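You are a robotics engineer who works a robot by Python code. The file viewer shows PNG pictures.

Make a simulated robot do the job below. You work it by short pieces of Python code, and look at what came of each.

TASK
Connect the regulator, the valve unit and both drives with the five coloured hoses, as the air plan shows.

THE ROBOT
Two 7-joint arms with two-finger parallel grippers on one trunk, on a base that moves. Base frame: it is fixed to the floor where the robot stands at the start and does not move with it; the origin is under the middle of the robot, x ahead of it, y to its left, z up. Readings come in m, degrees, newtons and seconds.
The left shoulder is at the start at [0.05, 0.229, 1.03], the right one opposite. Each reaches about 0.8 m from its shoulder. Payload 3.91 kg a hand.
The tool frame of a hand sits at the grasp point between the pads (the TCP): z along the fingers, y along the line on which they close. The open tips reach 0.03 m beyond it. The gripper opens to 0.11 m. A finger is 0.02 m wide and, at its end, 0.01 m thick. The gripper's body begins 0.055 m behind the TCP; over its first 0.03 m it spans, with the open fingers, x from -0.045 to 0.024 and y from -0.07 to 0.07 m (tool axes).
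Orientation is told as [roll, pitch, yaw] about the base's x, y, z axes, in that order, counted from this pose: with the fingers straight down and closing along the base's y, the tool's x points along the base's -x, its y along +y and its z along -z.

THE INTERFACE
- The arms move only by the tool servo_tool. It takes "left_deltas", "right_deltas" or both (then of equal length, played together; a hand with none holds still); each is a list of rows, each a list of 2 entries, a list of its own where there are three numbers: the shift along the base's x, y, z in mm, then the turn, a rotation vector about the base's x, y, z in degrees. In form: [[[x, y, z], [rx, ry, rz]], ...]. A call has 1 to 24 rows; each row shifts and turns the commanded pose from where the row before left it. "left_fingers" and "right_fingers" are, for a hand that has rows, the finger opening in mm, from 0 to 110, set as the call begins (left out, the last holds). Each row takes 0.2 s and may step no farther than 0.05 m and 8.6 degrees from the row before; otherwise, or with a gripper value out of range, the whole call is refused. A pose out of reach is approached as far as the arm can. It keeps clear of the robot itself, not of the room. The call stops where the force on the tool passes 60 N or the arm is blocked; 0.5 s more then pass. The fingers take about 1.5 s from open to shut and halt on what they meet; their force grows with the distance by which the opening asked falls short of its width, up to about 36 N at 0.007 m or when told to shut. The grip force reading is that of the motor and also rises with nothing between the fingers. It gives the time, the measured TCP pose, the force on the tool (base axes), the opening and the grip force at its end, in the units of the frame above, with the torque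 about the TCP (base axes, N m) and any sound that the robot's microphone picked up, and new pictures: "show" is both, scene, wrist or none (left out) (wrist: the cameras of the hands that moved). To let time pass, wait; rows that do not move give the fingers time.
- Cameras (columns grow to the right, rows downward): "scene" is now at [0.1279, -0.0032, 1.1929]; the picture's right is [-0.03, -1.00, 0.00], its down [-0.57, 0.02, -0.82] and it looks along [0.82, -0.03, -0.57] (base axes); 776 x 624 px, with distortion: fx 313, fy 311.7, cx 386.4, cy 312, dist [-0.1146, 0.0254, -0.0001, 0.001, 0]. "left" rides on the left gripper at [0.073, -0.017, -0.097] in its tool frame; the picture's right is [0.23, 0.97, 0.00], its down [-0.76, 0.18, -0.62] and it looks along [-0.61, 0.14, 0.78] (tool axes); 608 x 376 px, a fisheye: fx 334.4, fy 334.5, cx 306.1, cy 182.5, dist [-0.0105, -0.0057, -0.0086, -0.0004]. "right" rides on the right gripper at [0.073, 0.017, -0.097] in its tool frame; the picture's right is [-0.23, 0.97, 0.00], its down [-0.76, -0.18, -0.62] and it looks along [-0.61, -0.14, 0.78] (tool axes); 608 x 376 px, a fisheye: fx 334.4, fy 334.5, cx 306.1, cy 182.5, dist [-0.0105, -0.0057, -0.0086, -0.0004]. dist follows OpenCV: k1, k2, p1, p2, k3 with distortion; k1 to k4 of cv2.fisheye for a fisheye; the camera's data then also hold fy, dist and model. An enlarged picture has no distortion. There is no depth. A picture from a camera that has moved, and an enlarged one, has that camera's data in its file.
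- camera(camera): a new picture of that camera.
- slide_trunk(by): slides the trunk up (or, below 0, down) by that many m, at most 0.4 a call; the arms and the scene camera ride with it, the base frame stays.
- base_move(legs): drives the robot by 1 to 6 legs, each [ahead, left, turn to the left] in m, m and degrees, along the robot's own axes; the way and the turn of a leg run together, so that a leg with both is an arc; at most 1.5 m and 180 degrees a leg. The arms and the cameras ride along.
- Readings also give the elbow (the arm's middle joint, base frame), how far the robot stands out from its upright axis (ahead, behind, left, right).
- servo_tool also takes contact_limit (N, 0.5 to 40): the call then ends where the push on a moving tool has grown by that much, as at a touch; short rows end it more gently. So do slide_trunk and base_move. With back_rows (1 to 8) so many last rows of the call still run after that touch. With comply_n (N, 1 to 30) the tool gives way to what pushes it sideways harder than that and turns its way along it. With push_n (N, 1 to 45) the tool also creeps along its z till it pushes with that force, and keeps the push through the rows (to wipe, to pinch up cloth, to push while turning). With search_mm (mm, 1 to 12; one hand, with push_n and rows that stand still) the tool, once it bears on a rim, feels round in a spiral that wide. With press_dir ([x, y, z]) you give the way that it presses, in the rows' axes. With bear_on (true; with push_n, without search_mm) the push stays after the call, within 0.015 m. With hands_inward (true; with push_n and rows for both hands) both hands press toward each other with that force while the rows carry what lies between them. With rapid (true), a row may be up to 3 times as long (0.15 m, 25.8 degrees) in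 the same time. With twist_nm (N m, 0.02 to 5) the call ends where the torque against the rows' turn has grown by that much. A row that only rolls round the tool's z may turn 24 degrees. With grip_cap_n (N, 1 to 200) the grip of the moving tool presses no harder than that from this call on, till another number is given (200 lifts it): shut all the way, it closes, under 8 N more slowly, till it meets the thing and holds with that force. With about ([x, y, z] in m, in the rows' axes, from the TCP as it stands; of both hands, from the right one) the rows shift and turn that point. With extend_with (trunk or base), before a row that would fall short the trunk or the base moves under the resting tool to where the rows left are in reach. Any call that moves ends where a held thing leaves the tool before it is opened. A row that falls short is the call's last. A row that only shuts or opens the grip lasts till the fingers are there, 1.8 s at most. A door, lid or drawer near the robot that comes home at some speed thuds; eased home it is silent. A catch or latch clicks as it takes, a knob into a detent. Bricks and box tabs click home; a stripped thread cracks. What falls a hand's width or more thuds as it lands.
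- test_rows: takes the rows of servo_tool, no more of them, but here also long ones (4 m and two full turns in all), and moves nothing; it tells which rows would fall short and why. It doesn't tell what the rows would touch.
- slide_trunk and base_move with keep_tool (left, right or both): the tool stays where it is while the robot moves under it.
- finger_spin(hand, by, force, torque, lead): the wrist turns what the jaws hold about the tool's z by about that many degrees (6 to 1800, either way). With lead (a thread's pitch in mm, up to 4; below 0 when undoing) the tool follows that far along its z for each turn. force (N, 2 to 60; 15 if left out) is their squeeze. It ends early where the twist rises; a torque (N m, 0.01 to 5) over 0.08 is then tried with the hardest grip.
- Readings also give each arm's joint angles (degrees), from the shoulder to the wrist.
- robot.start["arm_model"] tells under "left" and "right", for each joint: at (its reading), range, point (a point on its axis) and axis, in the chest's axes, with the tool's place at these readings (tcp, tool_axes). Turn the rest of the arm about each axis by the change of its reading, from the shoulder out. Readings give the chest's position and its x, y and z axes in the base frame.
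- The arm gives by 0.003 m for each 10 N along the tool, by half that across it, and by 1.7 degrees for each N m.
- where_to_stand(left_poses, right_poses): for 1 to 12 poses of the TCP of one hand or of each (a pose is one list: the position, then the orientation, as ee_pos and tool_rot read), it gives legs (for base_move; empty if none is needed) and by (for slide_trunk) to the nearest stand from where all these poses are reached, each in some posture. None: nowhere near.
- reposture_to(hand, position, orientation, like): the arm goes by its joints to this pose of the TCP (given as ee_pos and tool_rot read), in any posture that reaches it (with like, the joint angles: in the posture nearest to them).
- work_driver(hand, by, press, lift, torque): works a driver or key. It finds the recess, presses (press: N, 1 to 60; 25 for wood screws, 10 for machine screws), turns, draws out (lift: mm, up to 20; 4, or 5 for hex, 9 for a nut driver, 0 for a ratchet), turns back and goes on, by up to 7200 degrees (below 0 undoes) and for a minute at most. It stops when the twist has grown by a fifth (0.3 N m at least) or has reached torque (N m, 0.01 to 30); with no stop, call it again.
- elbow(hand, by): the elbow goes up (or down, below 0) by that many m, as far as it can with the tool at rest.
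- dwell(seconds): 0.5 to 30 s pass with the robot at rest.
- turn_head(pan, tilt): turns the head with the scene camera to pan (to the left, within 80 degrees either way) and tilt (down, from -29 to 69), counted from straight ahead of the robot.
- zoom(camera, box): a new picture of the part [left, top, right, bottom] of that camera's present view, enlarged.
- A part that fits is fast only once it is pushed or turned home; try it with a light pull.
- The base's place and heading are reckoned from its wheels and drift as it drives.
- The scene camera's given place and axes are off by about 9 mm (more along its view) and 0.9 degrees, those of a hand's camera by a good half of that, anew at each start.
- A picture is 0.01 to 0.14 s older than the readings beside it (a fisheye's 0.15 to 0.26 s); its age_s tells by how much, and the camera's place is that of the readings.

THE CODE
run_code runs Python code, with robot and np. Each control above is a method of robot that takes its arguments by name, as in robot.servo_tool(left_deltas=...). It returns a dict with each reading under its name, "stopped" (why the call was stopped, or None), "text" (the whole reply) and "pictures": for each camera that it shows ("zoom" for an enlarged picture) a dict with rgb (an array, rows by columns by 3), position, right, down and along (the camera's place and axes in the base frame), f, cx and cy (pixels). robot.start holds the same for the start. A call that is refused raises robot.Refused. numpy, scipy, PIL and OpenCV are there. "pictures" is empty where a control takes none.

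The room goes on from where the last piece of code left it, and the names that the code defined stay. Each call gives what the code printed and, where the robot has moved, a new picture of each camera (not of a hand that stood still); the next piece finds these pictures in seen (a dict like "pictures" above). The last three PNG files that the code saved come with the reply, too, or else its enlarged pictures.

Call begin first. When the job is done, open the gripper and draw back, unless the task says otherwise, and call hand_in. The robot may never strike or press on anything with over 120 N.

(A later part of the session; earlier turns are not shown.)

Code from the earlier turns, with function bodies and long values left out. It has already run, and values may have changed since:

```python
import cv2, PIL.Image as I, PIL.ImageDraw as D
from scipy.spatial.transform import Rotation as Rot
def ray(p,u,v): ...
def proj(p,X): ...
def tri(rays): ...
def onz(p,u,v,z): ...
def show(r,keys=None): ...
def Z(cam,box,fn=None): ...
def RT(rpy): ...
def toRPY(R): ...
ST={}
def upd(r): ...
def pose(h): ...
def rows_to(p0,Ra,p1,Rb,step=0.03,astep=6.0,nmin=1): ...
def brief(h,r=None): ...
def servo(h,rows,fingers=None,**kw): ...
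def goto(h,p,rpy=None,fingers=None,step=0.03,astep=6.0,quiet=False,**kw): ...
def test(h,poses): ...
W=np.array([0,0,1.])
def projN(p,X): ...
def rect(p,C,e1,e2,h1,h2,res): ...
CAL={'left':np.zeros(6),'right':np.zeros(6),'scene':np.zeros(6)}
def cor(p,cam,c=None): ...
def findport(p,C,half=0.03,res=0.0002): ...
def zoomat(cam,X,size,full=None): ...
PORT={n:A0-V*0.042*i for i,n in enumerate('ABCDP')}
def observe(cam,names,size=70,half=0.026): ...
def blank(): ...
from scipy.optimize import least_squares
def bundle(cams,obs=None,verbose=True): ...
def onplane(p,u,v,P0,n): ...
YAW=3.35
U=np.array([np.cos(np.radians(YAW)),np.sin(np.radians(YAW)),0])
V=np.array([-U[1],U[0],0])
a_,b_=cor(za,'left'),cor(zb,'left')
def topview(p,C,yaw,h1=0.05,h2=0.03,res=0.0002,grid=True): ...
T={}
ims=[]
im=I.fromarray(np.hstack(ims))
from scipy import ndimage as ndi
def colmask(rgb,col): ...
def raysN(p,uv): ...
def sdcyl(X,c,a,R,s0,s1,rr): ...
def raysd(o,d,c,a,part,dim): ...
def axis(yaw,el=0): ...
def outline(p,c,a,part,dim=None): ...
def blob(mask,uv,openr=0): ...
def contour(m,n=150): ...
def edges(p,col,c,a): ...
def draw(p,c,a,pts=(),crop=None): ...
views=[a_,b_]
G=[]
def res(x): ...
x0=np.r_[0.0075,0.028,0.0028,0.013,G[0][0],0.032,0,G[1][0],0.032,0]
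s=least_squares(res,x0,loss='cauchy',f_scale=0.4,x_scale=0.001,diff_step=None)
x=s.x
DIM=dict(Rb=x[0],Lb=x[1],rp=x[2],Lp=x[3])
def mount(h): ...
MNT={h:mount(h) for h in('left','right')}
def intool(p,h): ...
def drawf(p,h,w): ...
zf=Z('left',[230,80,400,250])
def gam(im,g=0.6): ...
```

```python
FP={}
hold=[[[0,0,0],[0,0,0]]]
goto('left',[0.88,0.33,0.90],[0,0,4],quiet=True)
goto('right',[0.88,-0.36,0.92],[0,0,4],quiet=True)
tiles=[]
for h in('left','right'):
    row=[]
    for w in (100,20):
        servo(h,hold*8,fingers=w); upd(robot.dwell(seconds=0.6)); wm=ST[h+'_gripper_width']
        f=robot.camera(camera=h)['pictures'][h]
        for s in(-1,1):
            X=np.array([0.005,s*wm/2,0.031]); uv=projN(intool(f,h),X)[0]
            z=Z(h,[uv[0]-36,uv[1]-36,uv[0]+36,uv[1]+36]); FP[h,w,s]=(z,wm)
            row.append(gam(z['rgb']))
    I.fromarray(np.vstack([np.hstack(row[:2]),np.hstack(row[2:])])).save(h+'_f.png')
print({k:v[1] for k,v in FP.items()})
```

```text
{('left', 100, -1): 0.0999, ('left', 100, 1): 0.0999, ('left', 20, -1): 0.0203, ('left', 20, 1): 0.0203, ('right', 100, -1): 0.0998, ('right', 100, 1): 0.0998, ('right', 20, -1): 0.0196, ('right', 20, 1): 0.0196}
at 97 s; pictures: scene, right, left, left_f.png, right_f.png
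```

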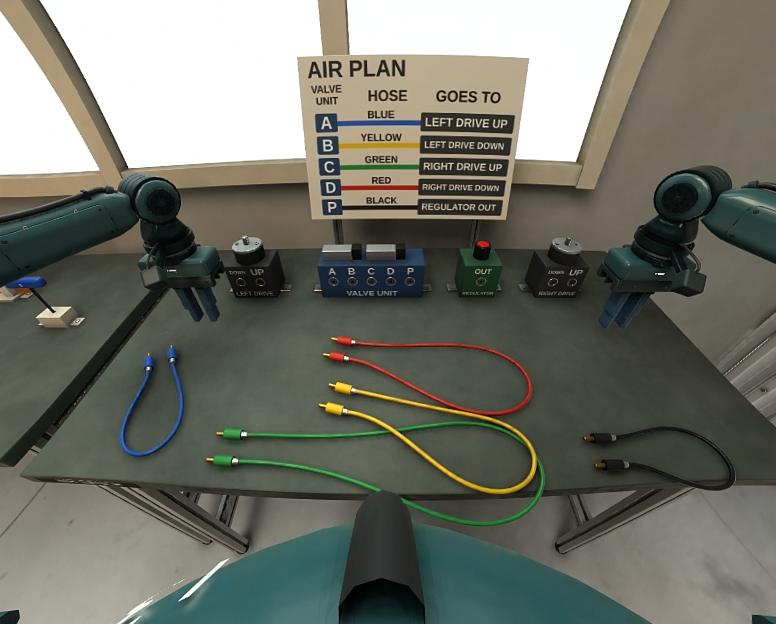

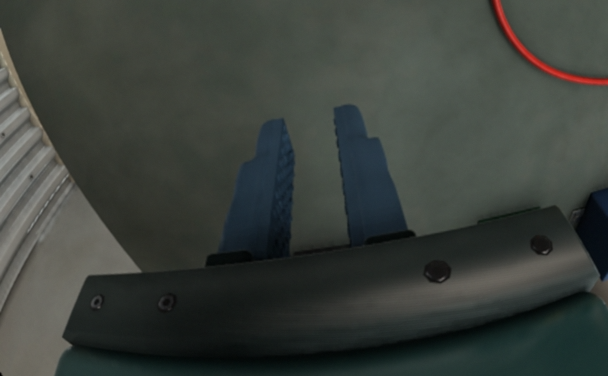

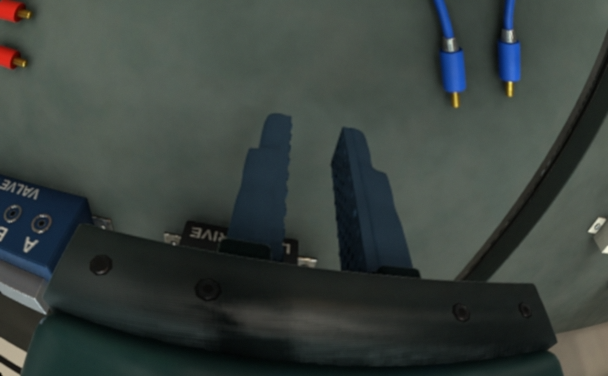

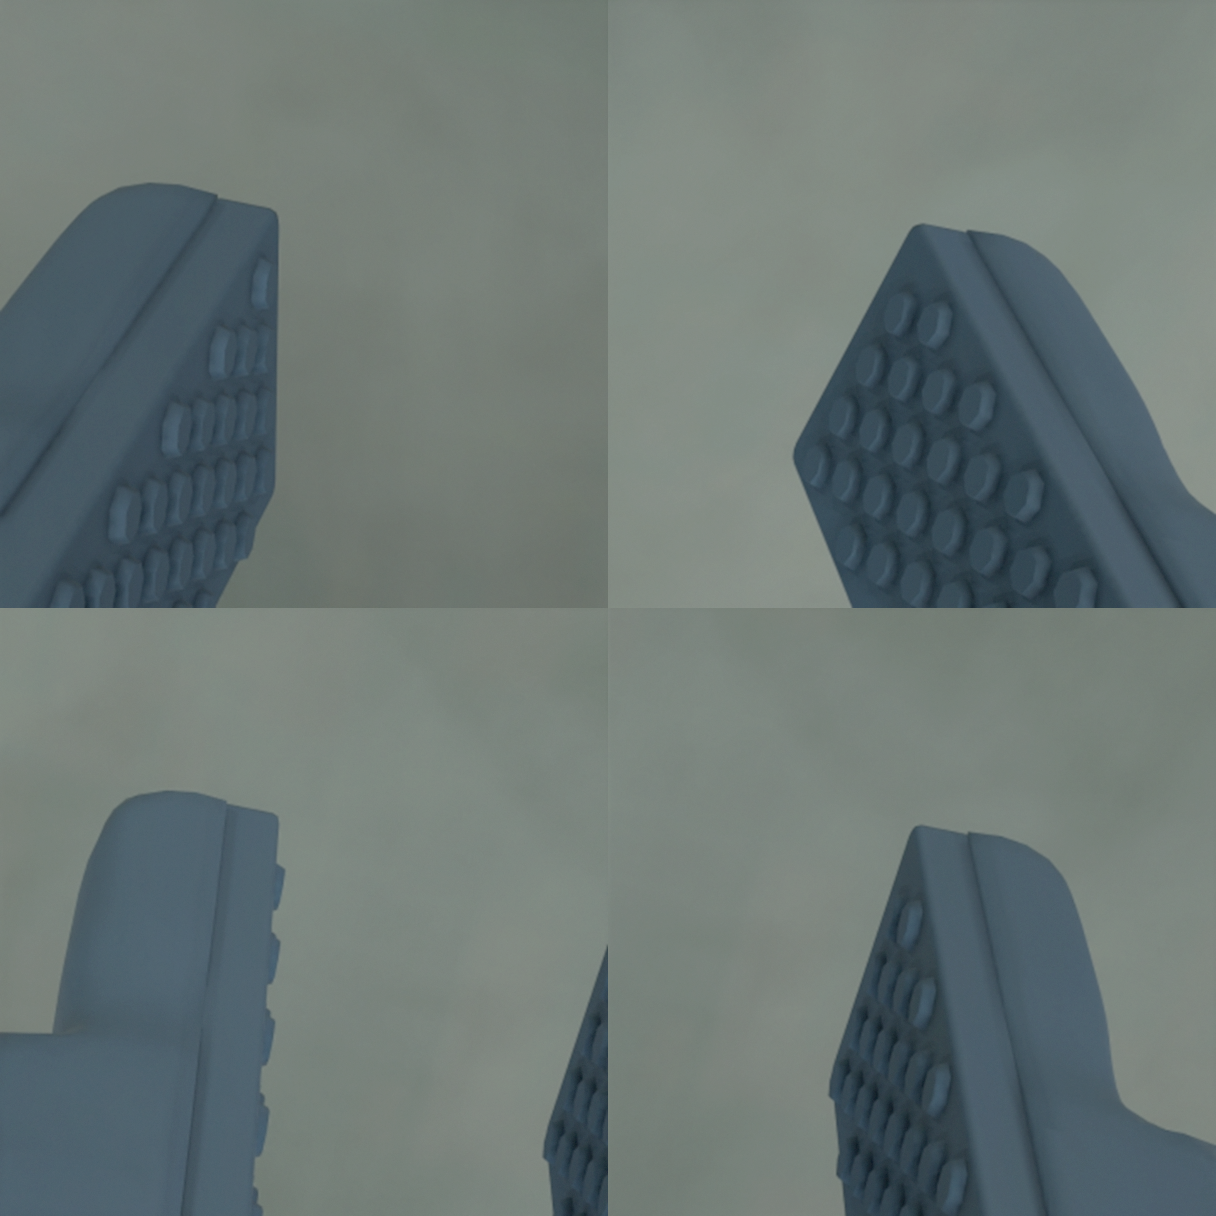

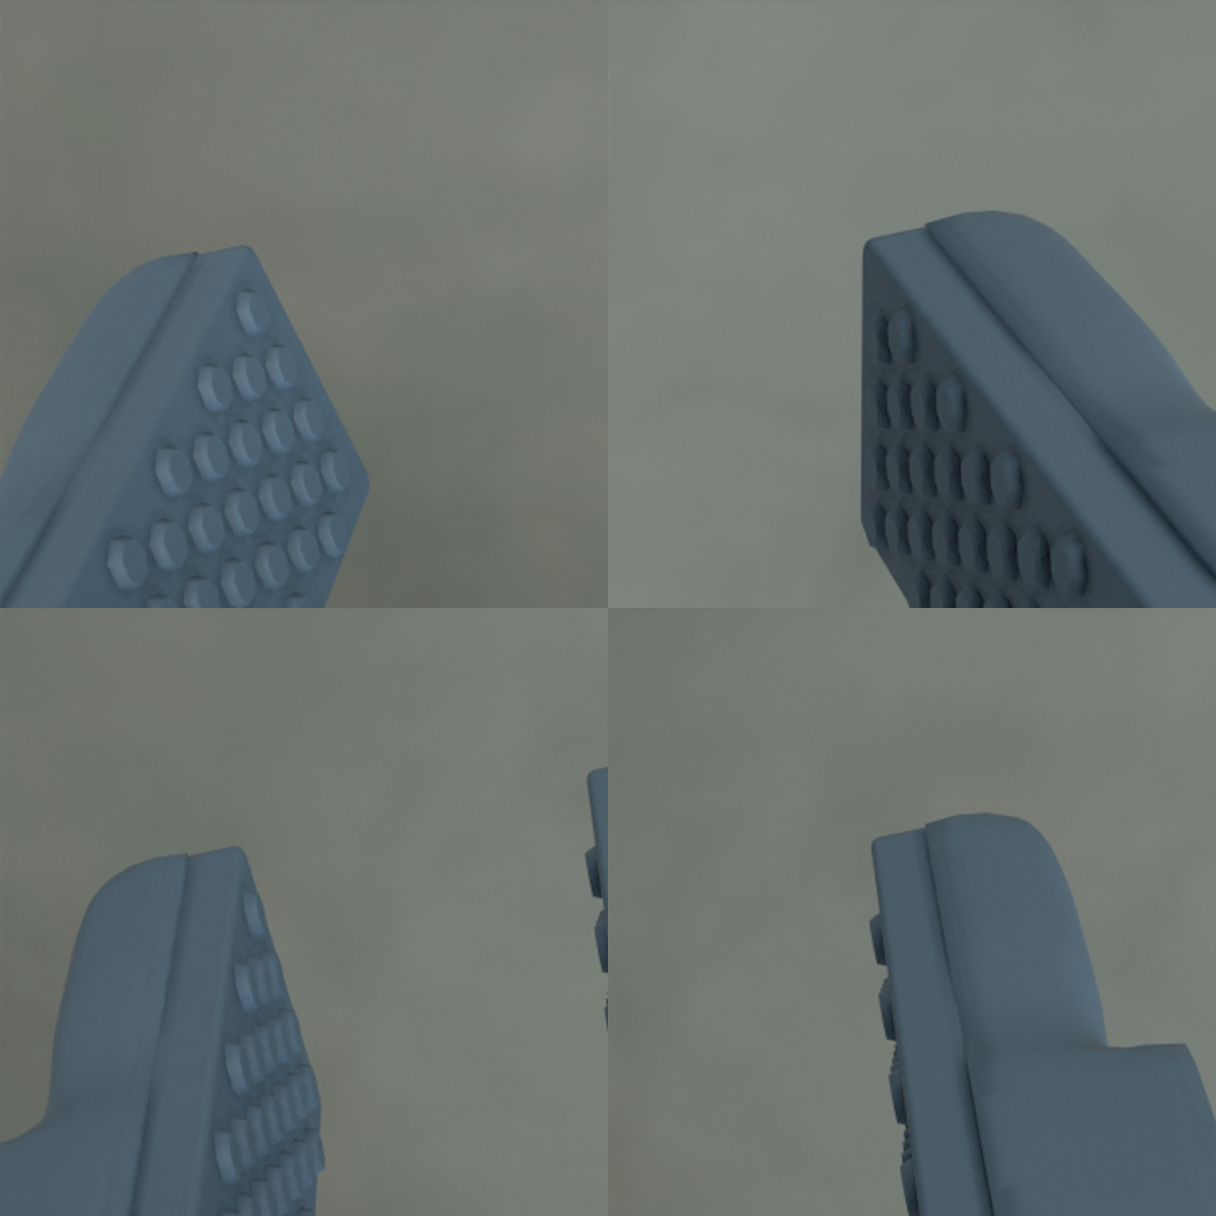

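```python
CO={'left':[(100,-1,1,(279,209)),(100,-1,-1,(275,492)),(100,1,1,(309,222)),(100,1,-1,(184,457)),(20,-1,1,(279,205)),(20,1,1,(309,216)),(20,1,-1,(220,484))],
'right':[(100,-1,1,(249,244)),(100,-1,-1,(371,485)),(100,1,1,(256,239)),(100,1,-1,(253,522)),(20,-1,1,(242,237)),(20,-1,-1,(321,500)),(20,1,1,(263,231))]}
def nomM(h):
    s=1 if h=='left' else -1
    al=np.array([-0.6061,0.1412*s,0.7828]); al/=np.linalg.norm(al); ri=np.array([al[1],-al[0],0]); ri/=np.linalg.norm(ri); dn=np.cross(al,ri)
    return np.array([0.073,-0.017*s,-0.097]),np.stack([ri,dn,al],1)
MNT={h:nomM(h) for h in('left','right')}; print(MNT)
CALB={k:v.copy() for k,v in CAL.items()}
CALF={}
for h in CO:
    def res(x):
        out=[]
        for w,s,e,uv in CO[h]:
            z,wm=FP[h,w,s]; q=dict(z); q['position']=MNT[h][0]; q['right'],q['down'],q['along']=MNT[h][1].T; q=cor(q,h,x[:6])
            out+=list((projN(q,[e*x[7],s*(w/2000+x[6]),0.03])[0]-uv)/2)
        return np.r_[out,(x[3:6]-CALB[h][3:])/0.003]
    s=least_squares(res,np.r_[CALB[h],0.0005,0.01],x_scale=0.001); print(h,s.x[:3]*1000,np.degrees(s.x[3:6]),s.x[6:]*1000,s.fun.round(1)); print('   bundle',CALB[h][:3]*1000,np.degrees(CALB[h][3:]))
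    print('   diff in tool axes mm',MNT[h][1]@(s.x[:3]-CALB[h][:3])*1000)
    CALF[h]=s.x[:6]
```

```text
{'left': (array([ 0.073, -0.017, -0.097]), array([[ 0.2269, -0.7624, -0.6061],
       [ 0.9739,  0.1776,  0.1412],
       [ 0.    , -0.6223,  0.7828]])), 'right': (array([ 0.073,  0.017, -0.097]), array([[-0.2269, -0.7624, -0.6061],
       [ 0.9739, -0.1776, -0.1412],
       [ 0.    , -0.6223,  0.7828]]))}
left [-2.0827 -2.7468 -0.155 ] [-0.2139 -0.3191  0.2542] [ 1.1773 10.0777] [-0.2 -0.6 -0.5  2.7  0.4  0.7 -1.5  2.5  0.3  0.3 -0.1 -0.   1.5 -5.6  0.3 -0.5 -0.2]
   bundle [-4.3628 -4.8613  1.1239] [-0.264  -0.2398  0.2872]
   diff in tool axes mm [-0.3196  2.4156 -2.317 ]
right [-2.4745  1.4618  3.981 ] [ 0.1812 -0.2791 -0.0111] [0.6493 9.6994] [-0.1  0.7  0.1  0.2 -0.4 -0.5  0.4  1.2 -0.2  0.1  0.1 -1.6  0.1 -0.2  0.1  0.2 -0.2]
   bundle [-4.133   1.5289  4.4003] [ 0.1722 -0.3118  0.0153]
   diff in tool axes mm [-0.071   1.6864 -0.2865]
at 97 s; pictures: none, as the robot has not moved
```

```python
CO['left']=CO['left'][:-1]
h='left'
def res(x):
    out=[]
    for w,s,e,uv in CO[h]:
        z,wm=FP[h,w,s]; q=dict(z); q['position']=MNT[h][0]; q['right'],q['down'],q['along']=MNT[h][1].T; q=cor(q,h,x[:6])
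        out+=list((projN(q,[e*x[7],s*(w/2000+x[6]),0.03])[0]-uv)/2)
    return np.r_[out,(x[3:6]-CALB[h][3:])/0.003]
s=least_squares(res,np.r_[CALB[h],0.0005,0.01],x_scale=0.001); print(h,s.x[:3]*1000,np.degrees(s.x[3:6]),s.x[6:]*1000,s.fun.round(1)); CALF[h]=s.x[:6]
CAL.update(CALF)
TILT=12.0; ZT=0.7995
def inbase(pic,h):
    q=intool(pic,h); p,R=pose(h); q['position']=p+R@q['position']
    for k in('right','down','along'): q[k]=R@q[k]
    return q
FULL={}
def wz(h,X,size):
    if h not in FULL: FULL[h]=robot.camera(camera=h)['pictures'][h]
    uv=projN(inbase(FULL[h],h),X)[0]; x0=np.clip(uv[0]-size/2,0,608-size); y0=np.clip(uv[1]-size/2,0,376-size)
    return inbase(Z(h,[x0,y0,x0+size,y0+size]),h)
def rest(t=0.5): return upd(robot.dwell(seconds=t))
def fitlying(p,col,c,yaw,dims=False,z=None):
    z=ZT+DIM['Rb'] if z is None else z
    cb,cp=edges(p,col,np.array(c),axis(yaw)); db,dp=raysN(p,cb),raysN(p,cp)
    def res(x):
        dim=dict(Rb=x[3],Lb=x[4],rp=x[5],Lp=x[6]) if dims else DIM
        cc=np.array([x[0],x[1],z]); a=axis(x[2]*1000)
        return np.r_[raysd(p['position'],db,cc,a,'body',dim),raysd(p['position'],dp,cc,a,'pin',dim)]*1000
    c0=onz(p,*cb.mean(0),z); tp=onz(p,*cp.mean(0),z); y0=np.degrees(np.arctan2(*(tp-c0)[1::-1]))
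    x=np.r_[c0[0],c0[1],y0/1000]
    if dims: x=np.r_[x,DIM['Rb'],DIM['Lb'],DIM['rp'],DIM['Lp']]
    for fs in(1.5,0.3): s=least_squares(res,x,loss='cauchy',f_scale=fs,x_scale=0.001); x=s.x
    if dims: print('dims',x[3:]*1000)
    cc=np.array([x[0],x[1],z]); print('plug',cc,'yaw %.1f med %.2f'%(x[2]*1000,np.median(np.abs(s.fun))))
    return cc,x[2]*1000,draw(p,cc,axis(x[2]*1000),(cb[::2],cp[::2]))
def grasp_pose(c,yaw,up=0.0,tilt=None,back=0.0015):
    tilt=TILT if tilt is None else tilt; t=np.radians(tilt); a=axis(yaw)
    zt=ZT+0.001+0.03*np.cos(t)+0.01*np.sin(t)
    P=np.array(c)-a*back-a*(zt-c[2])*np.tan(t); P[2]=zt+up
    return P,[0,-tilt,yaw]
DIM=dict(Rb=0.0075,Lb=0.028,rp=0.0027,Lp=0.013)
c=np.array([0.843,0.406,0.807])
P,o=grasp_pose(c,33,0.03); goto('left',P,o,fingers=36); rest()
p=wz('left',c,150)
c,yw,im=fitlying(p,'blue',c,33,dims=True); I.fromarray(im).save('z1.png')
```

```text
left [-2.2399 -2.6268 -0.2579] [-0.2449 -0.2887  0.3064] [1.2217 9.8723] [-0.  -0.2 -0.1  0.1  0.1  0.2 -0.3 -0.3  0.1  0.3  0.2 -0.1  0.1 -0.3  0.1]
left pos [0.837, 0.4053, 0.8627] rot [0.0, -11.7, 33.1] F [-0.6, -0.2, 0.5] w 0.0365 g 0.0 stop None
   err mm 3.1 deg 0.3 q [88.4, 69.0, -94.3, 100.1, 78.1, -78.7, 61.9] elbow [0.5315, 0.5038, 1.0779]
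dims [ 7.4673 25.5625  2.7321 13.7717]
plug [0.8399 0.4105 0.807 ] yaw 33.3 med 0.05
at 99 s; pictures: scene, left, z1.png
```

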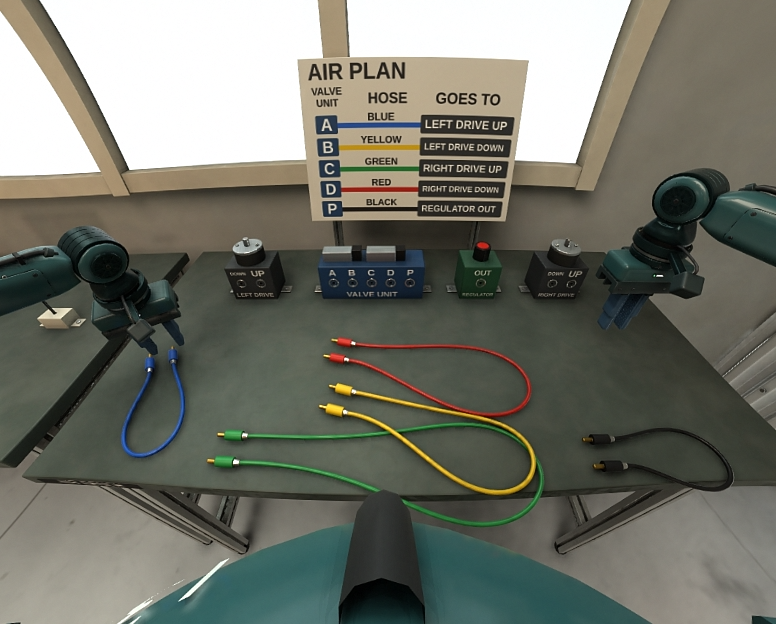

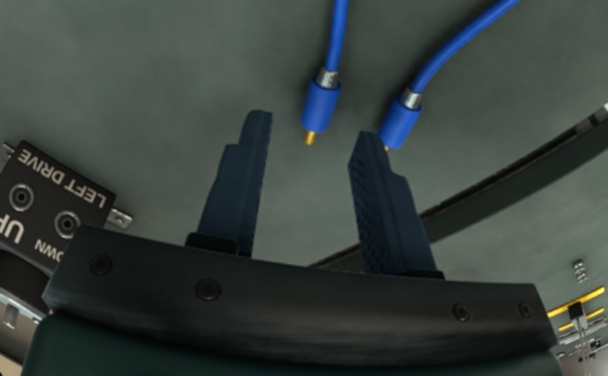

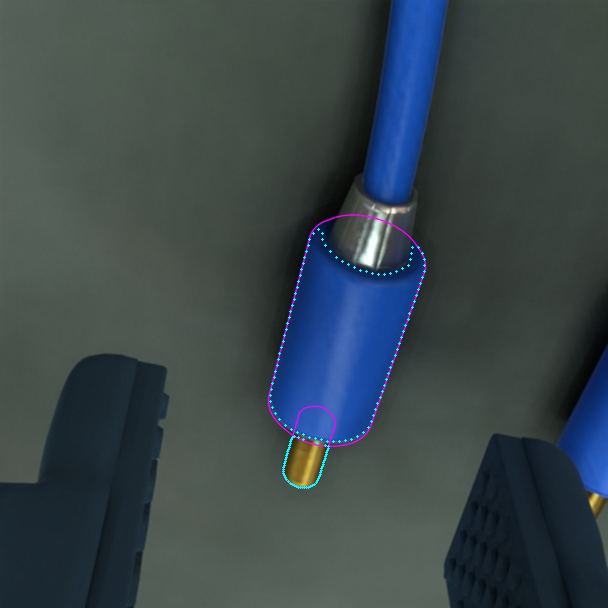

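```python
DIM=dict(Rb=0.0075,Lb=0.0257,rp=0.00274,Lp=0.0138)
def rel(h,d,rv=(0,0,0),n=1,fingers=None,still=0,**kw):
    return servo(h,[[list(map(float,np.array(d)*1000/n)),list(map(float,np.array(rv)/n))]]*n+hold*still,fingers,**kw)
P,o=grasp_pose(c,yw,0.006); goto('left',P,o,fingers=32,step=0.012); rest()
r=rel('left',[0,0,-0.010],n=10,contact_limit=2.5); rest(); brief('left')
p=wz('left',c,150)
c2,yw2,im=fitlying(p,'blue',c,yw,dims=True); I.fromarray(im).save('z1.png')
P,o=grasp_pose(c2,yw2); print('want',P,o,'diff',(P-pose('left')[0])*1000)
```

```text
left pos [0.8344, 0.4061, 0.8378] rot [0.0, -12.3, 33.3] F [0.3, -0.4, 0.7] w 0.0325 g 0.1 stop None
   err mm 0.7 deg 0.3 q [85.3, 69.1, -95.2, 100.2, 75.7, -75.1, 63.0] elbow [0.5287, 0.5016, 1.0722]
STOPPED stopped in row 8 (left hand): the force on the tool changed by as much as was asked; the commanded pose now lies on the row's line, as far along as the tool got
left pos [0.8335, 0.4055, 0.8318] rot [0.0, -12.3, 33.3] F [-0.2, -0.6, -0.1] w 0.0321 g 0.1 stop None
dims [ 7.4874 26.2838  2.6798 14.1855]
plug [0.839  0.4096 0.807 ] yaw 33.4 med 0.07
want [0.8334 0.4059 0.8319] [0, -12.0, np.float64(33.36740316074262)] diff [-0.1486  0.3836  0.1235]
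at 103 s; pictures: scene, left, z1.png
```

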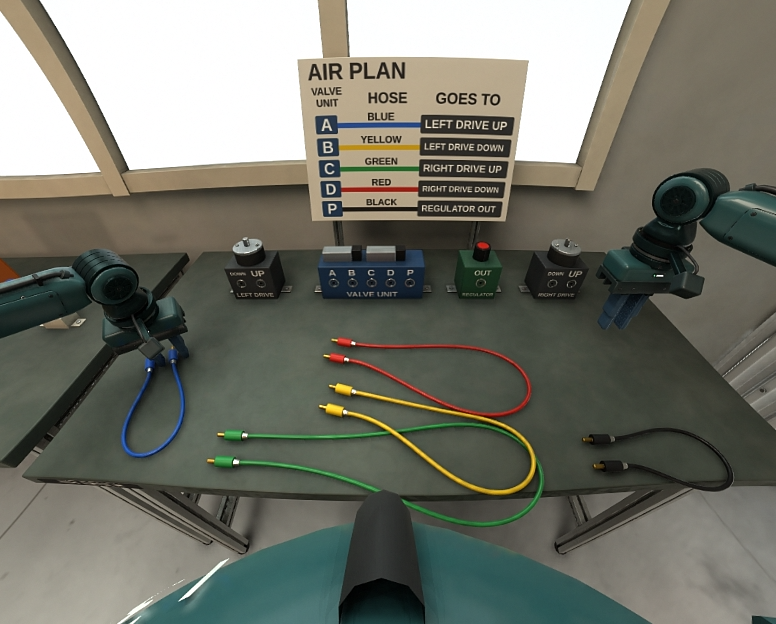

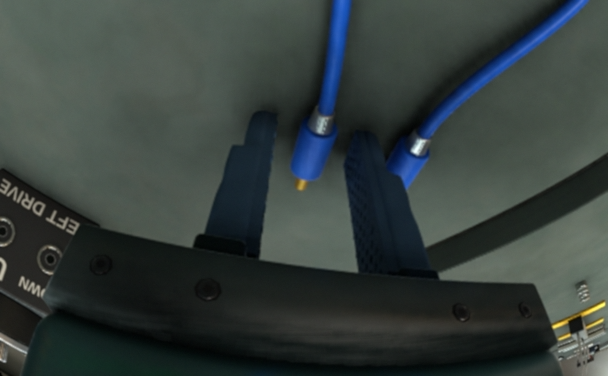

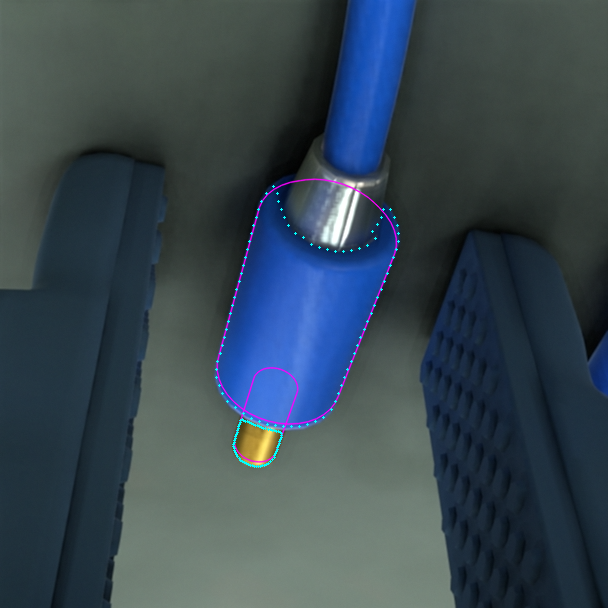

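```python
DIM=dict(Rb=0.0075,Lb=0.026,rp=0.0027,Lp=0.014)
servo('left',hold*4,fingers=19); servo('left',hold*6,fingers=0); brief('left')
pg,Rg=pose('left'); HELD={'left':(Rg.T@(c2-pg),Rg.T@axis(yw2))}; print(HELD)
p=wz('left',c2,130); im1=draw(p,c2,axis(yw2))
rel('left',[0,0,0.04],n=5); rest(); brief('left')
def held(h):
    p,R=pose(h); return p+R@HELD[h][0],R@HELD[h][1]
c,a=held('left'); p=wz('left',c,130); I.fromarray(np.hstack([im1,draw(p,c,a)])).save('z1.png')
```

```text
left pos [0.8335, 0.4055, 0.8318] rot [0.0, -12.3, 33.3] F [-0.4, -0.1, 0.6] w 0.0138 g 36.2 stop None
{'left': (array([-0.0014,  0.0004,  0.0257]), array([-0.977 ,  0.0012,  0.213 ]))}
left pos [0.8347, 0.4067, 0.8706] rot [-0.1, -12.3, 33.3] F [-1.0, -0.3, -1.0] w 0.0138 g 35.6 stop None
at 108 s; pictures: scene, left, z1.png
```

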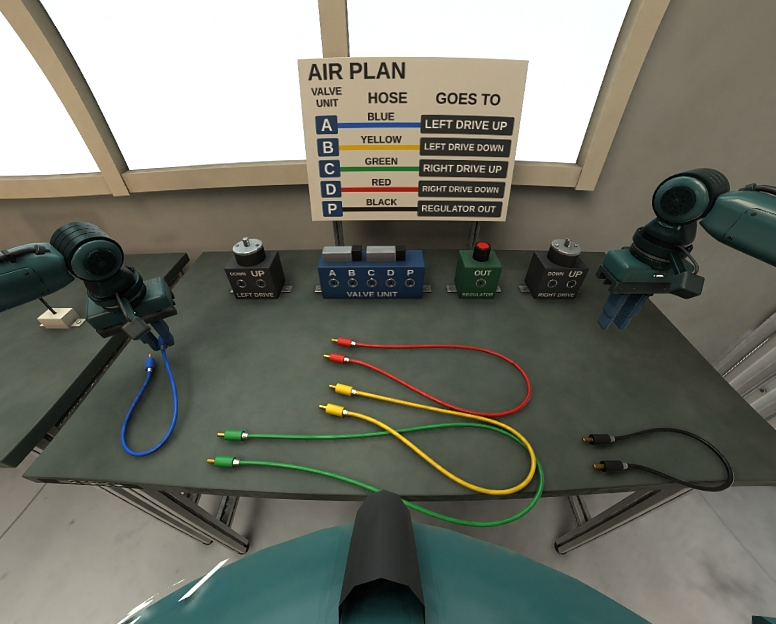

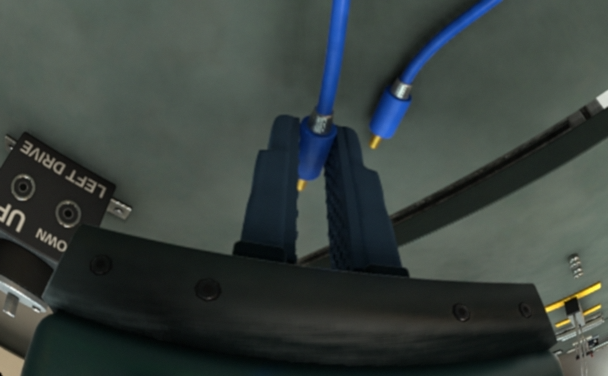

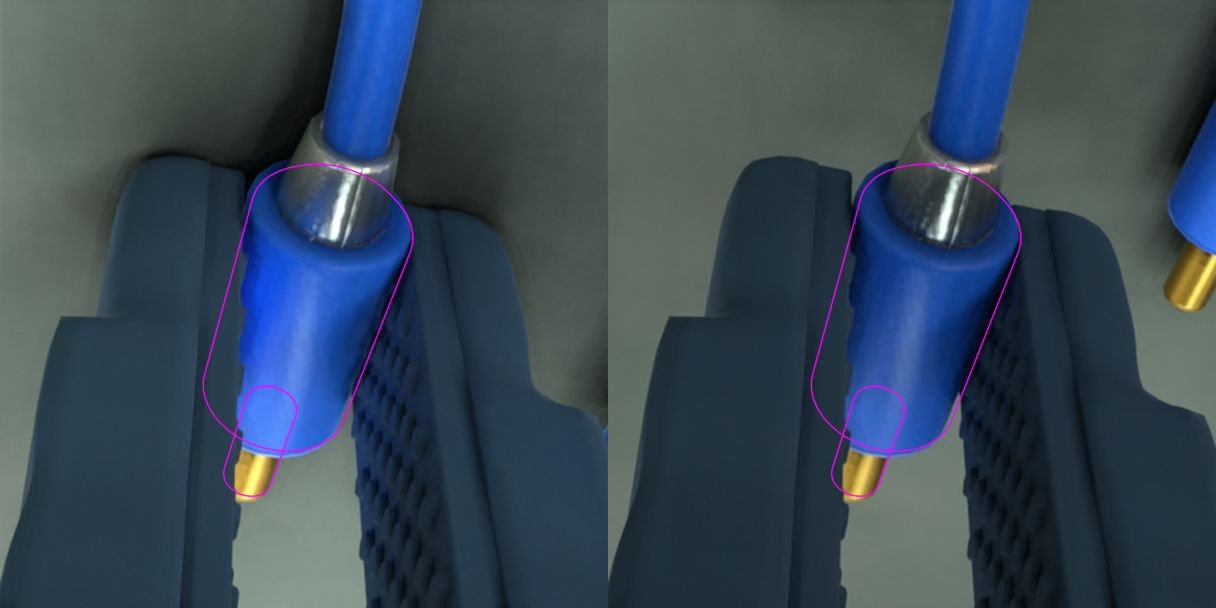

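```python
def tip(h):
    c,a=held(h); return c+a*(DIM['Lb']/2+DIM['Lp'])
def pose_for_tip(h,T,tilt=None,yaw=None):
    # orientation that lays the plug's axis along U, pads closing level
    a=HELD[h][1]; t=np.degrees(np.arctan2(a[2],-a[0])) if tilt is None else tilt
    y=YAW+np.degrees(np.arcsin(-a[1])) if yaw is None else yaw
    o=[0,-t,y]; return np.array(T)-RT(o)@(HELD[h][0]+a*(DIM['Lb']/2+DIM['Lp'])),o
goto('left',[0.90,0.30,0.885],[0,-12,10],step=0.015,astep=3)
sc1=robot.camera(camera='scene')['pictures']['scene']['rgb']
P,o=pose_for_tip('left',PORT['A']-U*0.04); goto('left',P,o,step=0.015,astep=3); rest()
I.fromarray(sc1[200:560,60:500]).save('z1.png')
```

```text
left pos [0.9006, 0.2985, 0.8851] rot [0.4, -11.7, 9.8] F [-0.3, -0.5, -0.5] w 0.0138 g 36.4 stop None
   err mm 1.6 deg 0.5 q [89.7, 51.5, -91.8, 92.6, 80.8, -80.4, 47.9] elbow [0.613, 0.4553, 1.0824]
left pos [0.9582, 0.1272, 0.8675] rot [0.0, -12.4, 3.4] F [0.3, 0.6, -0.7] w 0.0138 g 35.9 stop None
   err mm 1.2 deg 0.2 q [86.2, 23.5, -90.5, 75.9, 77.2, -79.6, 53.1] elbow [0.7051, 0.3369, 1.0693]
at 115 s; pictures: scene, left, z1.png
```

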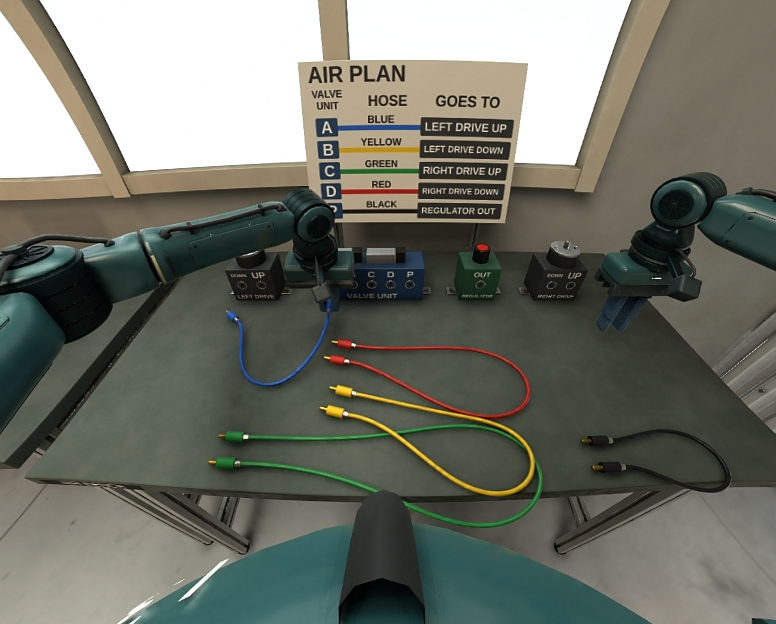

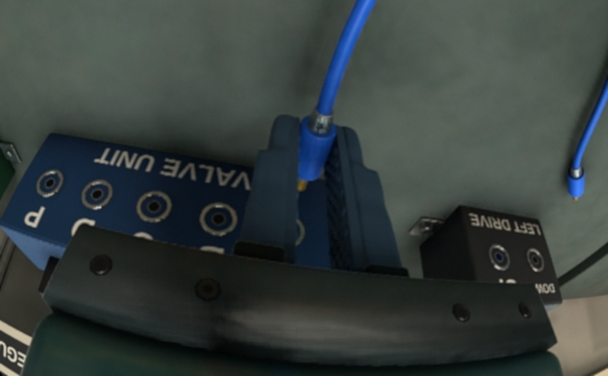

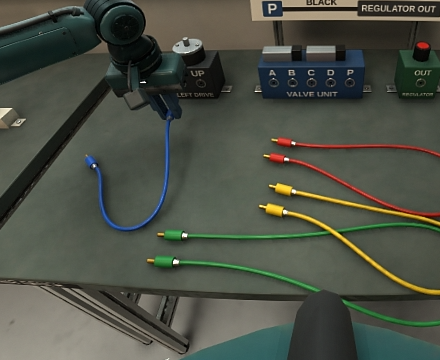

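```python
u0=np.mean([PORT[n]@U for n in PORT]); print({n:(round((PORT[n]@U-u0)*1000,1),round(PORT[n]@V*1000,1)) for n in PORT})
vC=np.mean([PORT[n]@V for n in 'ABCDP'])
PV={n:vC+0.04*(2-i) for i,n in enumerate('ABCDP')}
for n in('LU','LD','R','RD','RU'): PV[n]=PORT[n]@V
PM={n:U*u0+V*PV[n]+W*0.8435 for n in PV}
OFF={'left':np.zeros(3),'right':np.zeros(3)}
def seeports(h,names,size=64):
    out={}
    for n in names:
        X=PM[n]+OFF[h]
        uv=projN(inbase(FULL[h],h),X)[0]
        if not(15<uv[0]<593 and 15<uv[1]<290): continue
        z=wz(h,X,size)
        try: P,sc,rad,rms,im=findport(z,X,0.021)
        except Exception: continue
        if sc>0.3 and rms<0.00012: out[n]=(z,P,rad)
    return out
def locate(h,names,target,obs=None):
    obs=obs or seeports(h,names)
    if not obs: print('no port seen'); return None
    o=next(iter(obs.values()))[0]['position']; Tm=PM[target]
    def place(x,X): return Rot.from_rotvec(x[3:]).apply(X-Tm)+Tm+x[:3]
    def res(x):
        out=[]
        for n,(z,P,rad) in obs.items():
            X=place(x,PM[n]); d=(P-o)/np.linalg.norm(P-o); wgt=1/(0.00008+0.003*abs(PV[n]-PV[target]))
            out+=list(np.cross(X-o,d)*wgt)
        return np.r_[out,x[3:]/0.006,(x[:3]-OFF[h])/0.003]
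    s=least_squares(res,np.r_[OFF[h],0,0,0],x_scale=0.001); x=s.x; OFF[h]=x[:3].copy()
    print('ports',{n:(round(np.linalg.norm(np.cross(place(x,PM[n])-o,(P-o)/np.linalg.norm(P-o)))*1000,2),round(rad*1000,2)) for n,(z,P,rad) in obs.items()},'off',(x[:3]*1000).round(1),'rot',np.degrees(x[3:]).round(2))
    return place(x,Tm)
def fitheld(h,col,size=130):
    c,a=held(h); p=wz(h,c,size); P,R=pose(h); s=-1 if h=='left' else 1
    cb,cp=edges(p,col,c,a)
    w=ST[h+'_gripper_width']/2-0.0006
    poly=projN(p,P+np.array([[0.0105,s*w,-0.03],[0.0105,s*w,0.0305],[0.0105,s*(w+0.012),0.0305],[0.0105,s*(w+0.012),-0.03],[-0.0105,s*w,-0.03],[-0.0105,s*w,0.03]])@R.T)
    poly=cv2.convexHull(poly.astype(np.float32))
    keep=lambda C:C[[cv2.pointPolygonTest(poly,(float(u),float(v)),True)<-7 for u,v in C]]
    cb,cp=keep(cb),keep(cp)
    hull=outline(p,c,a,'body'); cb=cb[[cv2.pointPolygonTest(hull,(float(u),float(v)),True)<22 for u,v in cb]]
    db,dp=raysN(p,cb),raysN(p,cp); c0,a0=HELD[h]; t0=np.arctan2(a0[2],-a0[0])
    def un(x): return x[:3],np.array([-np.cos(x[3])*np.cos(x[4]),np.sin(x[4]),np.sin(x[3])*np.cos(x[4])])
    def res(x):
        ct,at=un(x); cc,aa=P+R@ct,R@at
        r=np.r_[raysd(p['position'],db,cc,aa,'body',DIM),raysd(p['position'],dp,cc,aa,'pin',DIM)]*1000
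        r=np.sign(r)*np.sqrt(np.log1p((r/0.2)**2))*0.5
        return np.r_[r,(x[0]-c0[0])/0.001,x[1]/0.0005,(x[2]-c0[2])/0.0007,(x[3]-t0)/0.025,x[4]/0.015]
    s_=least_squares(res,np.r_[c0,t0,0],x_scale=[0.001]*3+[0.02]*2); ct,at=un(s_.x)
    print('held mm',(ct*1000).round(2),'tilt %.1f side %.1f'%tuple(np.degrees(s_.x[3:])),'tip moved',((ct+at*0.027-c0-a0*0.027)*1000).round(2))
    return (ct,at),draw(p,P+R@ct,R@at,(cb[::2],cp[::2]))
Hn,im=fitheld('left','blue'); I.fromarray(im).save('z1.png')
T=locate('left',['B','C','D','P','LU','LD'],'A')
def gap(h,T):
    d=T-tip(h); g=np.array([d@U,d@V,d[2]]); print('tip->hole u,v,z mm',(g*1000).round(2)); return g
gap('left',T)
```

```text
{'A': (np.float64(0.5), np.float64(70.6)), 'B': (np.float64(0.5), np.float64(30.4)), 'C': (np.float64(0.5), np.float64(-9.6)), 'D': (np.float64(0.8), np.float64(-50.0)), 'P': (np.float64(0.4), np.float64(-89.7)), 'LU': (np.float64(0.5), np.float64(228.5)), 'LD': (np.float64(-1.0), np.float64(272.5)), 'R': (np.float64(-0.3), np.float64(-240.2)), 'RD': (np.float64(-1.0), np.float64(-397.5)), 'RU': (np.float64(-1.0), np.float64(-441.7))}
held mm [-1.53 -0.15 25.55] tilt 11.3 side 0.2 tip moved [-0.19 -0.48 -0.61]
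ports {'B': (np.float64(0.01), np.float64(3.87)), 'C': (np.float64(0.01), np.float64(3.87)), 'D': (np.float64(0.03), np.float64(3.86)), 'P': (np.float64(0.04), np.float64(3.86)), 'LU': (np.float64(0.01), np.float64(3.89)), 'LD': (np.float64(0.15), np.float64(3.9))} off [-0.9  1.4  2.1] rot [0.08 0.   0.09]
tip->hole u,v,z mm [39.24  0.08  2.77]
at 115 s; pictures: z1.png
```

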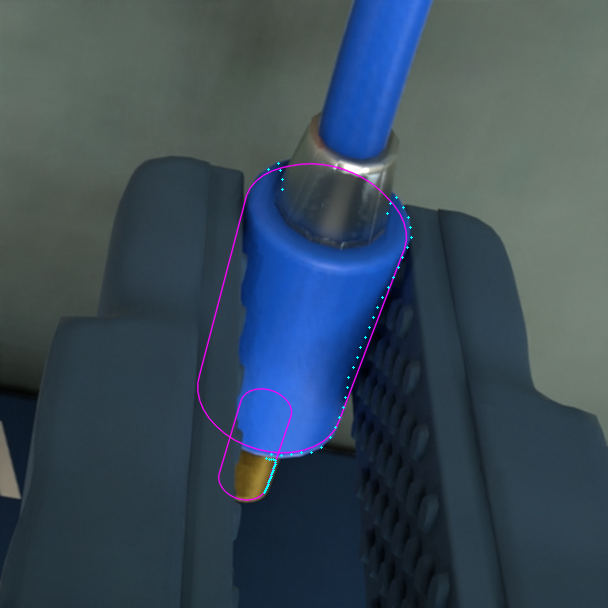

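```python
HELD['left']=Hn
g=gap('left',T)
rel('left',U*(g[0]-0.005)+V*g[1]+W*g[2],n=5,still=2); rest()
T=locate('left',['B','C','D','P','LU','LD'],'A'); g=gap('left',T); brief('left')
test('right',[([0.92,-0.2,0.93],[0,-20,40]),([0.94,-0.04,0.875],[0,-35,70])])
```

```text
tip->hole u,v,z mm [39.19  0.56  2.13]
ports {'B': (np.float64(0.01), np.float64(3.84)), 'C': (np.float64(0.02), np.float64(3.86)), 'D': (np.float64(0.02), np.float64(3.86)), 'P': (np.float64(0.04), np.float64(3.86)), 'LU': (np.float64(0.04), np.float64(3.85)), 'LD': (np.float64(0.03), np.float64(3.85))} off [-0.9  0.3  2. ] rot [ 0.    0.   -0.09]
tip->hole u,v,z mm [ 4.9  -0.23 -0.6 ]
left pos [0.9922, 0.1293, 0.8701] rot [-0.1, -12.5, 3.2] F [0.6, 0.0, -0.3] w 0.0138 g 36.2 stop None
5 every row is in reach
at 117 s; pictures: scene, left, 305_zoom.png, 306_zoom.png, 307_zoom.png
```

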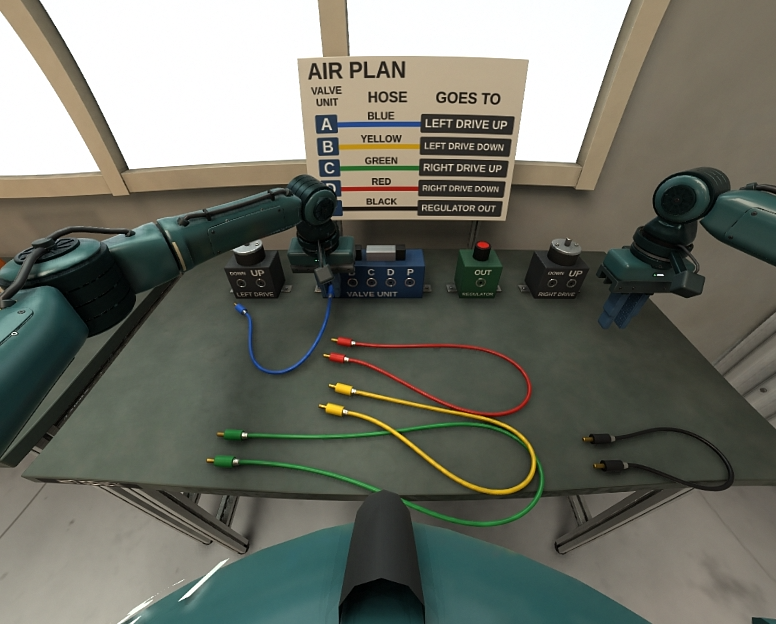

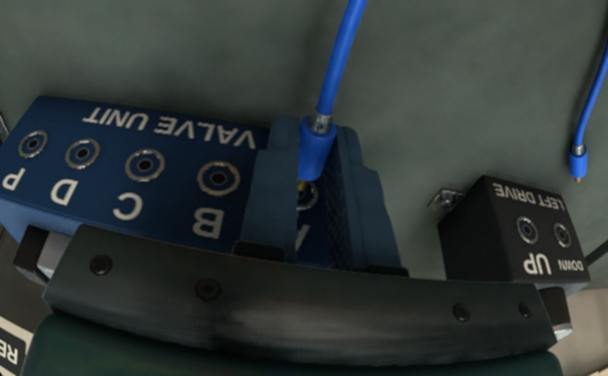

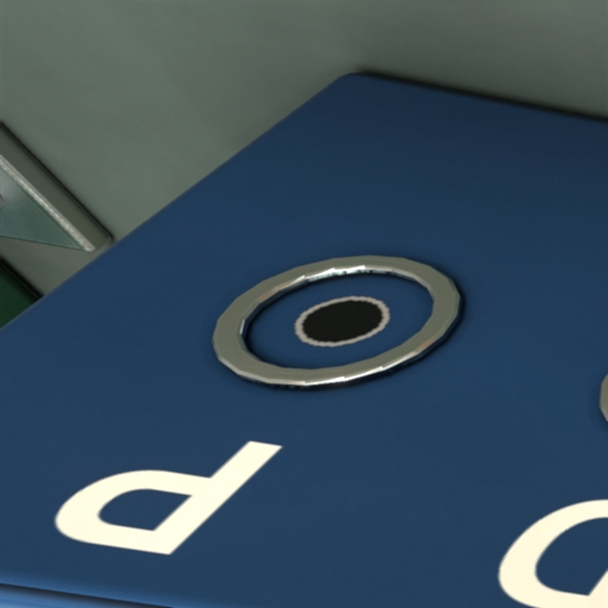

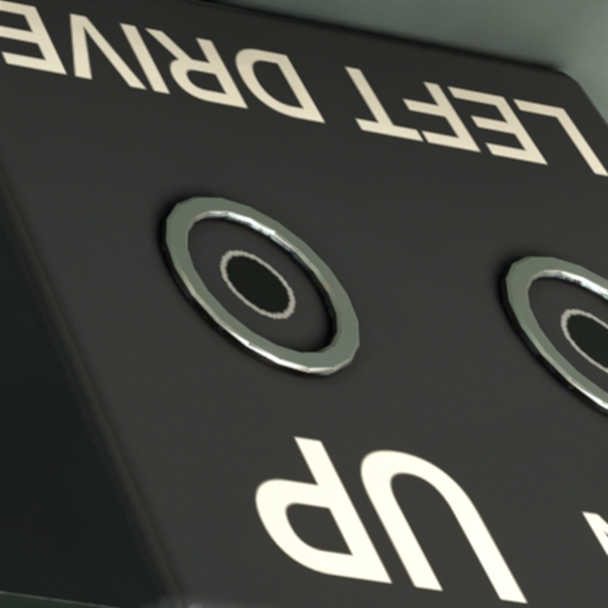

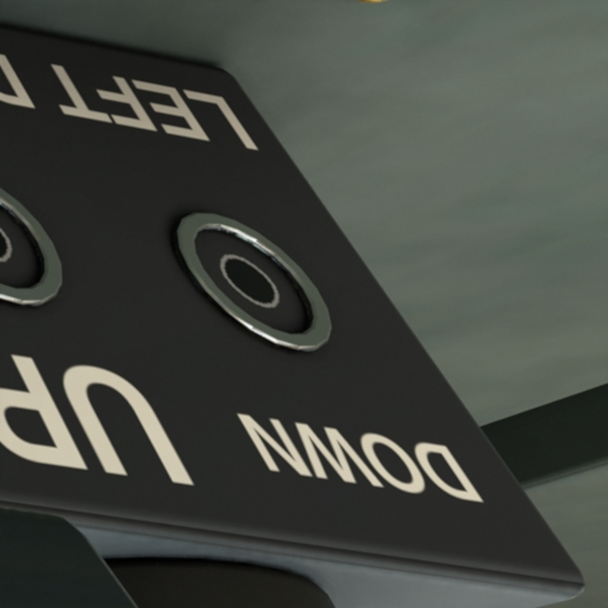

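```python
goto('right',[0.92,-0.2,0.93],[0,-20,40],fingers=100,quiet=True)
goto('right',[0.93,-0.06,0.88],[0,-35,70],quiet=True); rest()
brief('left')
T=locate('left',['B','C','D','P','LU','LD'],'A'); g=gap('left',T)
zr=wz('right',tip('left'),80); I.fromarray(gam(zr['rgb'],0.8)).save('z1.png')
```

```text
left pos [0.9923, 0.1296, 0.8699] rot [0.0, -12.6, 3.3] F [-0.4, 0.6, 0.9] w 0.0138 g 35.9 stop None
ports {'B': (np.float64(0.01), np.float64(3.84)), 'C': (np.float64(0.02), np.float64(3.85)), 'D': (np.float64(0.02), np.float64(3.85)), 'P': (np.float64(0.04), np.float64(3.85)), 'LU': (np.float64(0.01), np.float64(3.86)), 'LD': (np.float64(0.05), np.float64(3.86))} off [-0.9  0.5  2.1] rot [0.08 0.   0.01]
tip->hole u,v,z mm [ 4.75 -0.48 -0.33]
at 121 s; pictures: scene, right, z1.png
```

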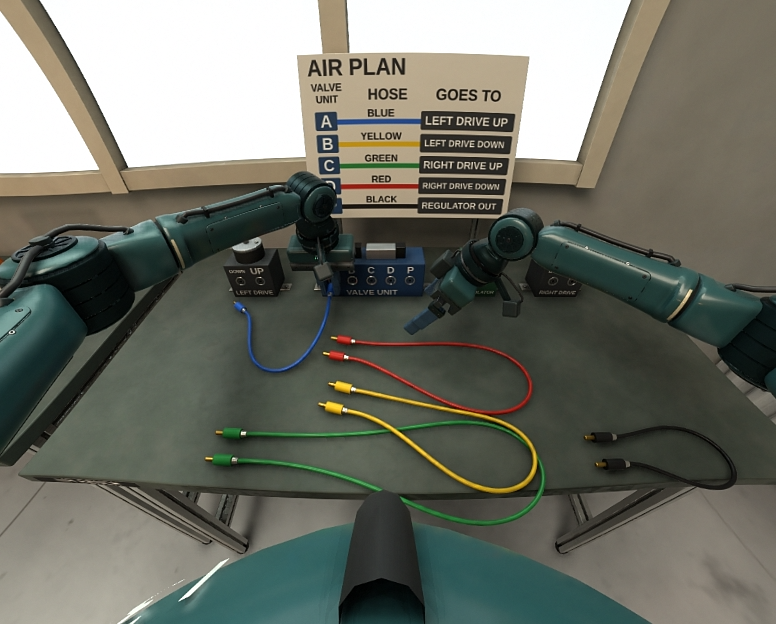

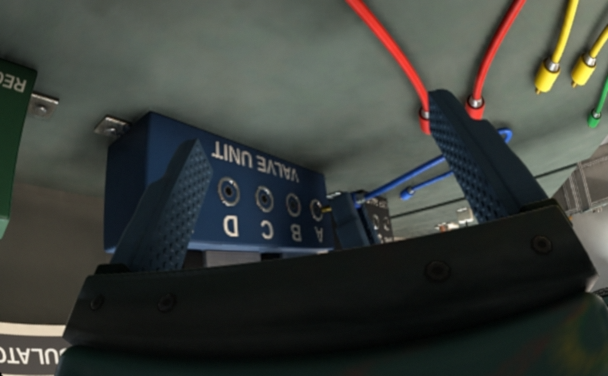

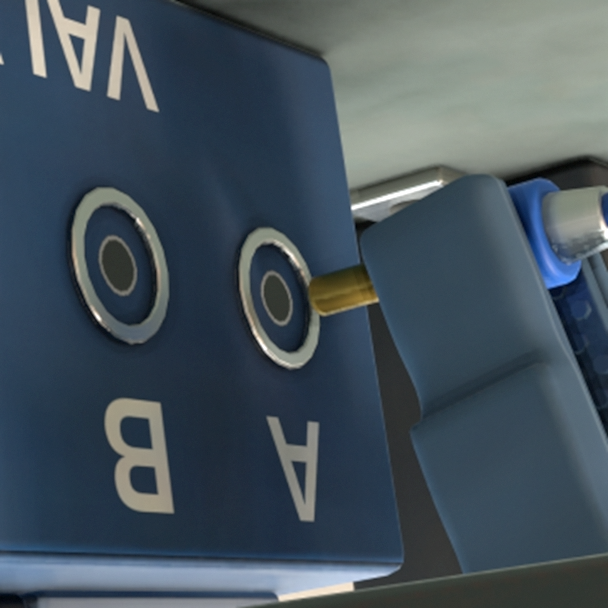

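```python
PA=findport(zr,PM['A']+OFF['left'],0.021); print(PA[:4], projN(zr,PA[0]))
o,d=ray(zr,276,298); Hh=o+d*((PM['A']+OFF['left']-o)@V)/(d@V); print(Hh)
Tt=onplane(zr,316,297,Hh,V); Tb=onplane(zr,372,284,Hh,V); Tf=onplane(zr,600,224,Hh,V)
print('tip->hole u,z',(Hh-Tt)@U*1000,(Hh-Tt)[2]*1000,'pitch',np.degrees(np.arctan2((Tt-Tf)[2],(Tt-Tf)@U)))
q=dict(zr); q['position']=zr['position']-(Hh-(PM['A']+OFF['left'])); c,a=held('left')
I.fromarray(gam(draw(q,c,a,[projN(q,PM['A']+OFF['left'])]),0.8)[150:450,200:608]).resize((1224,900)).save('z1.png')
```

```text
(array([1.031 , 0.1326, 0.8445]), 0.755169153213501, np.float64(0.0038170625437860643), np.float64(4.6764895728848815e-05)) [[276.3627 297.7085]]
[1.0304 0.1313 0.8448]
tip->hole u,z 6.737186369176795 -1.4282340287679052 pitch -0.5999339845737344
at 121 s; pictures: z1.png
```

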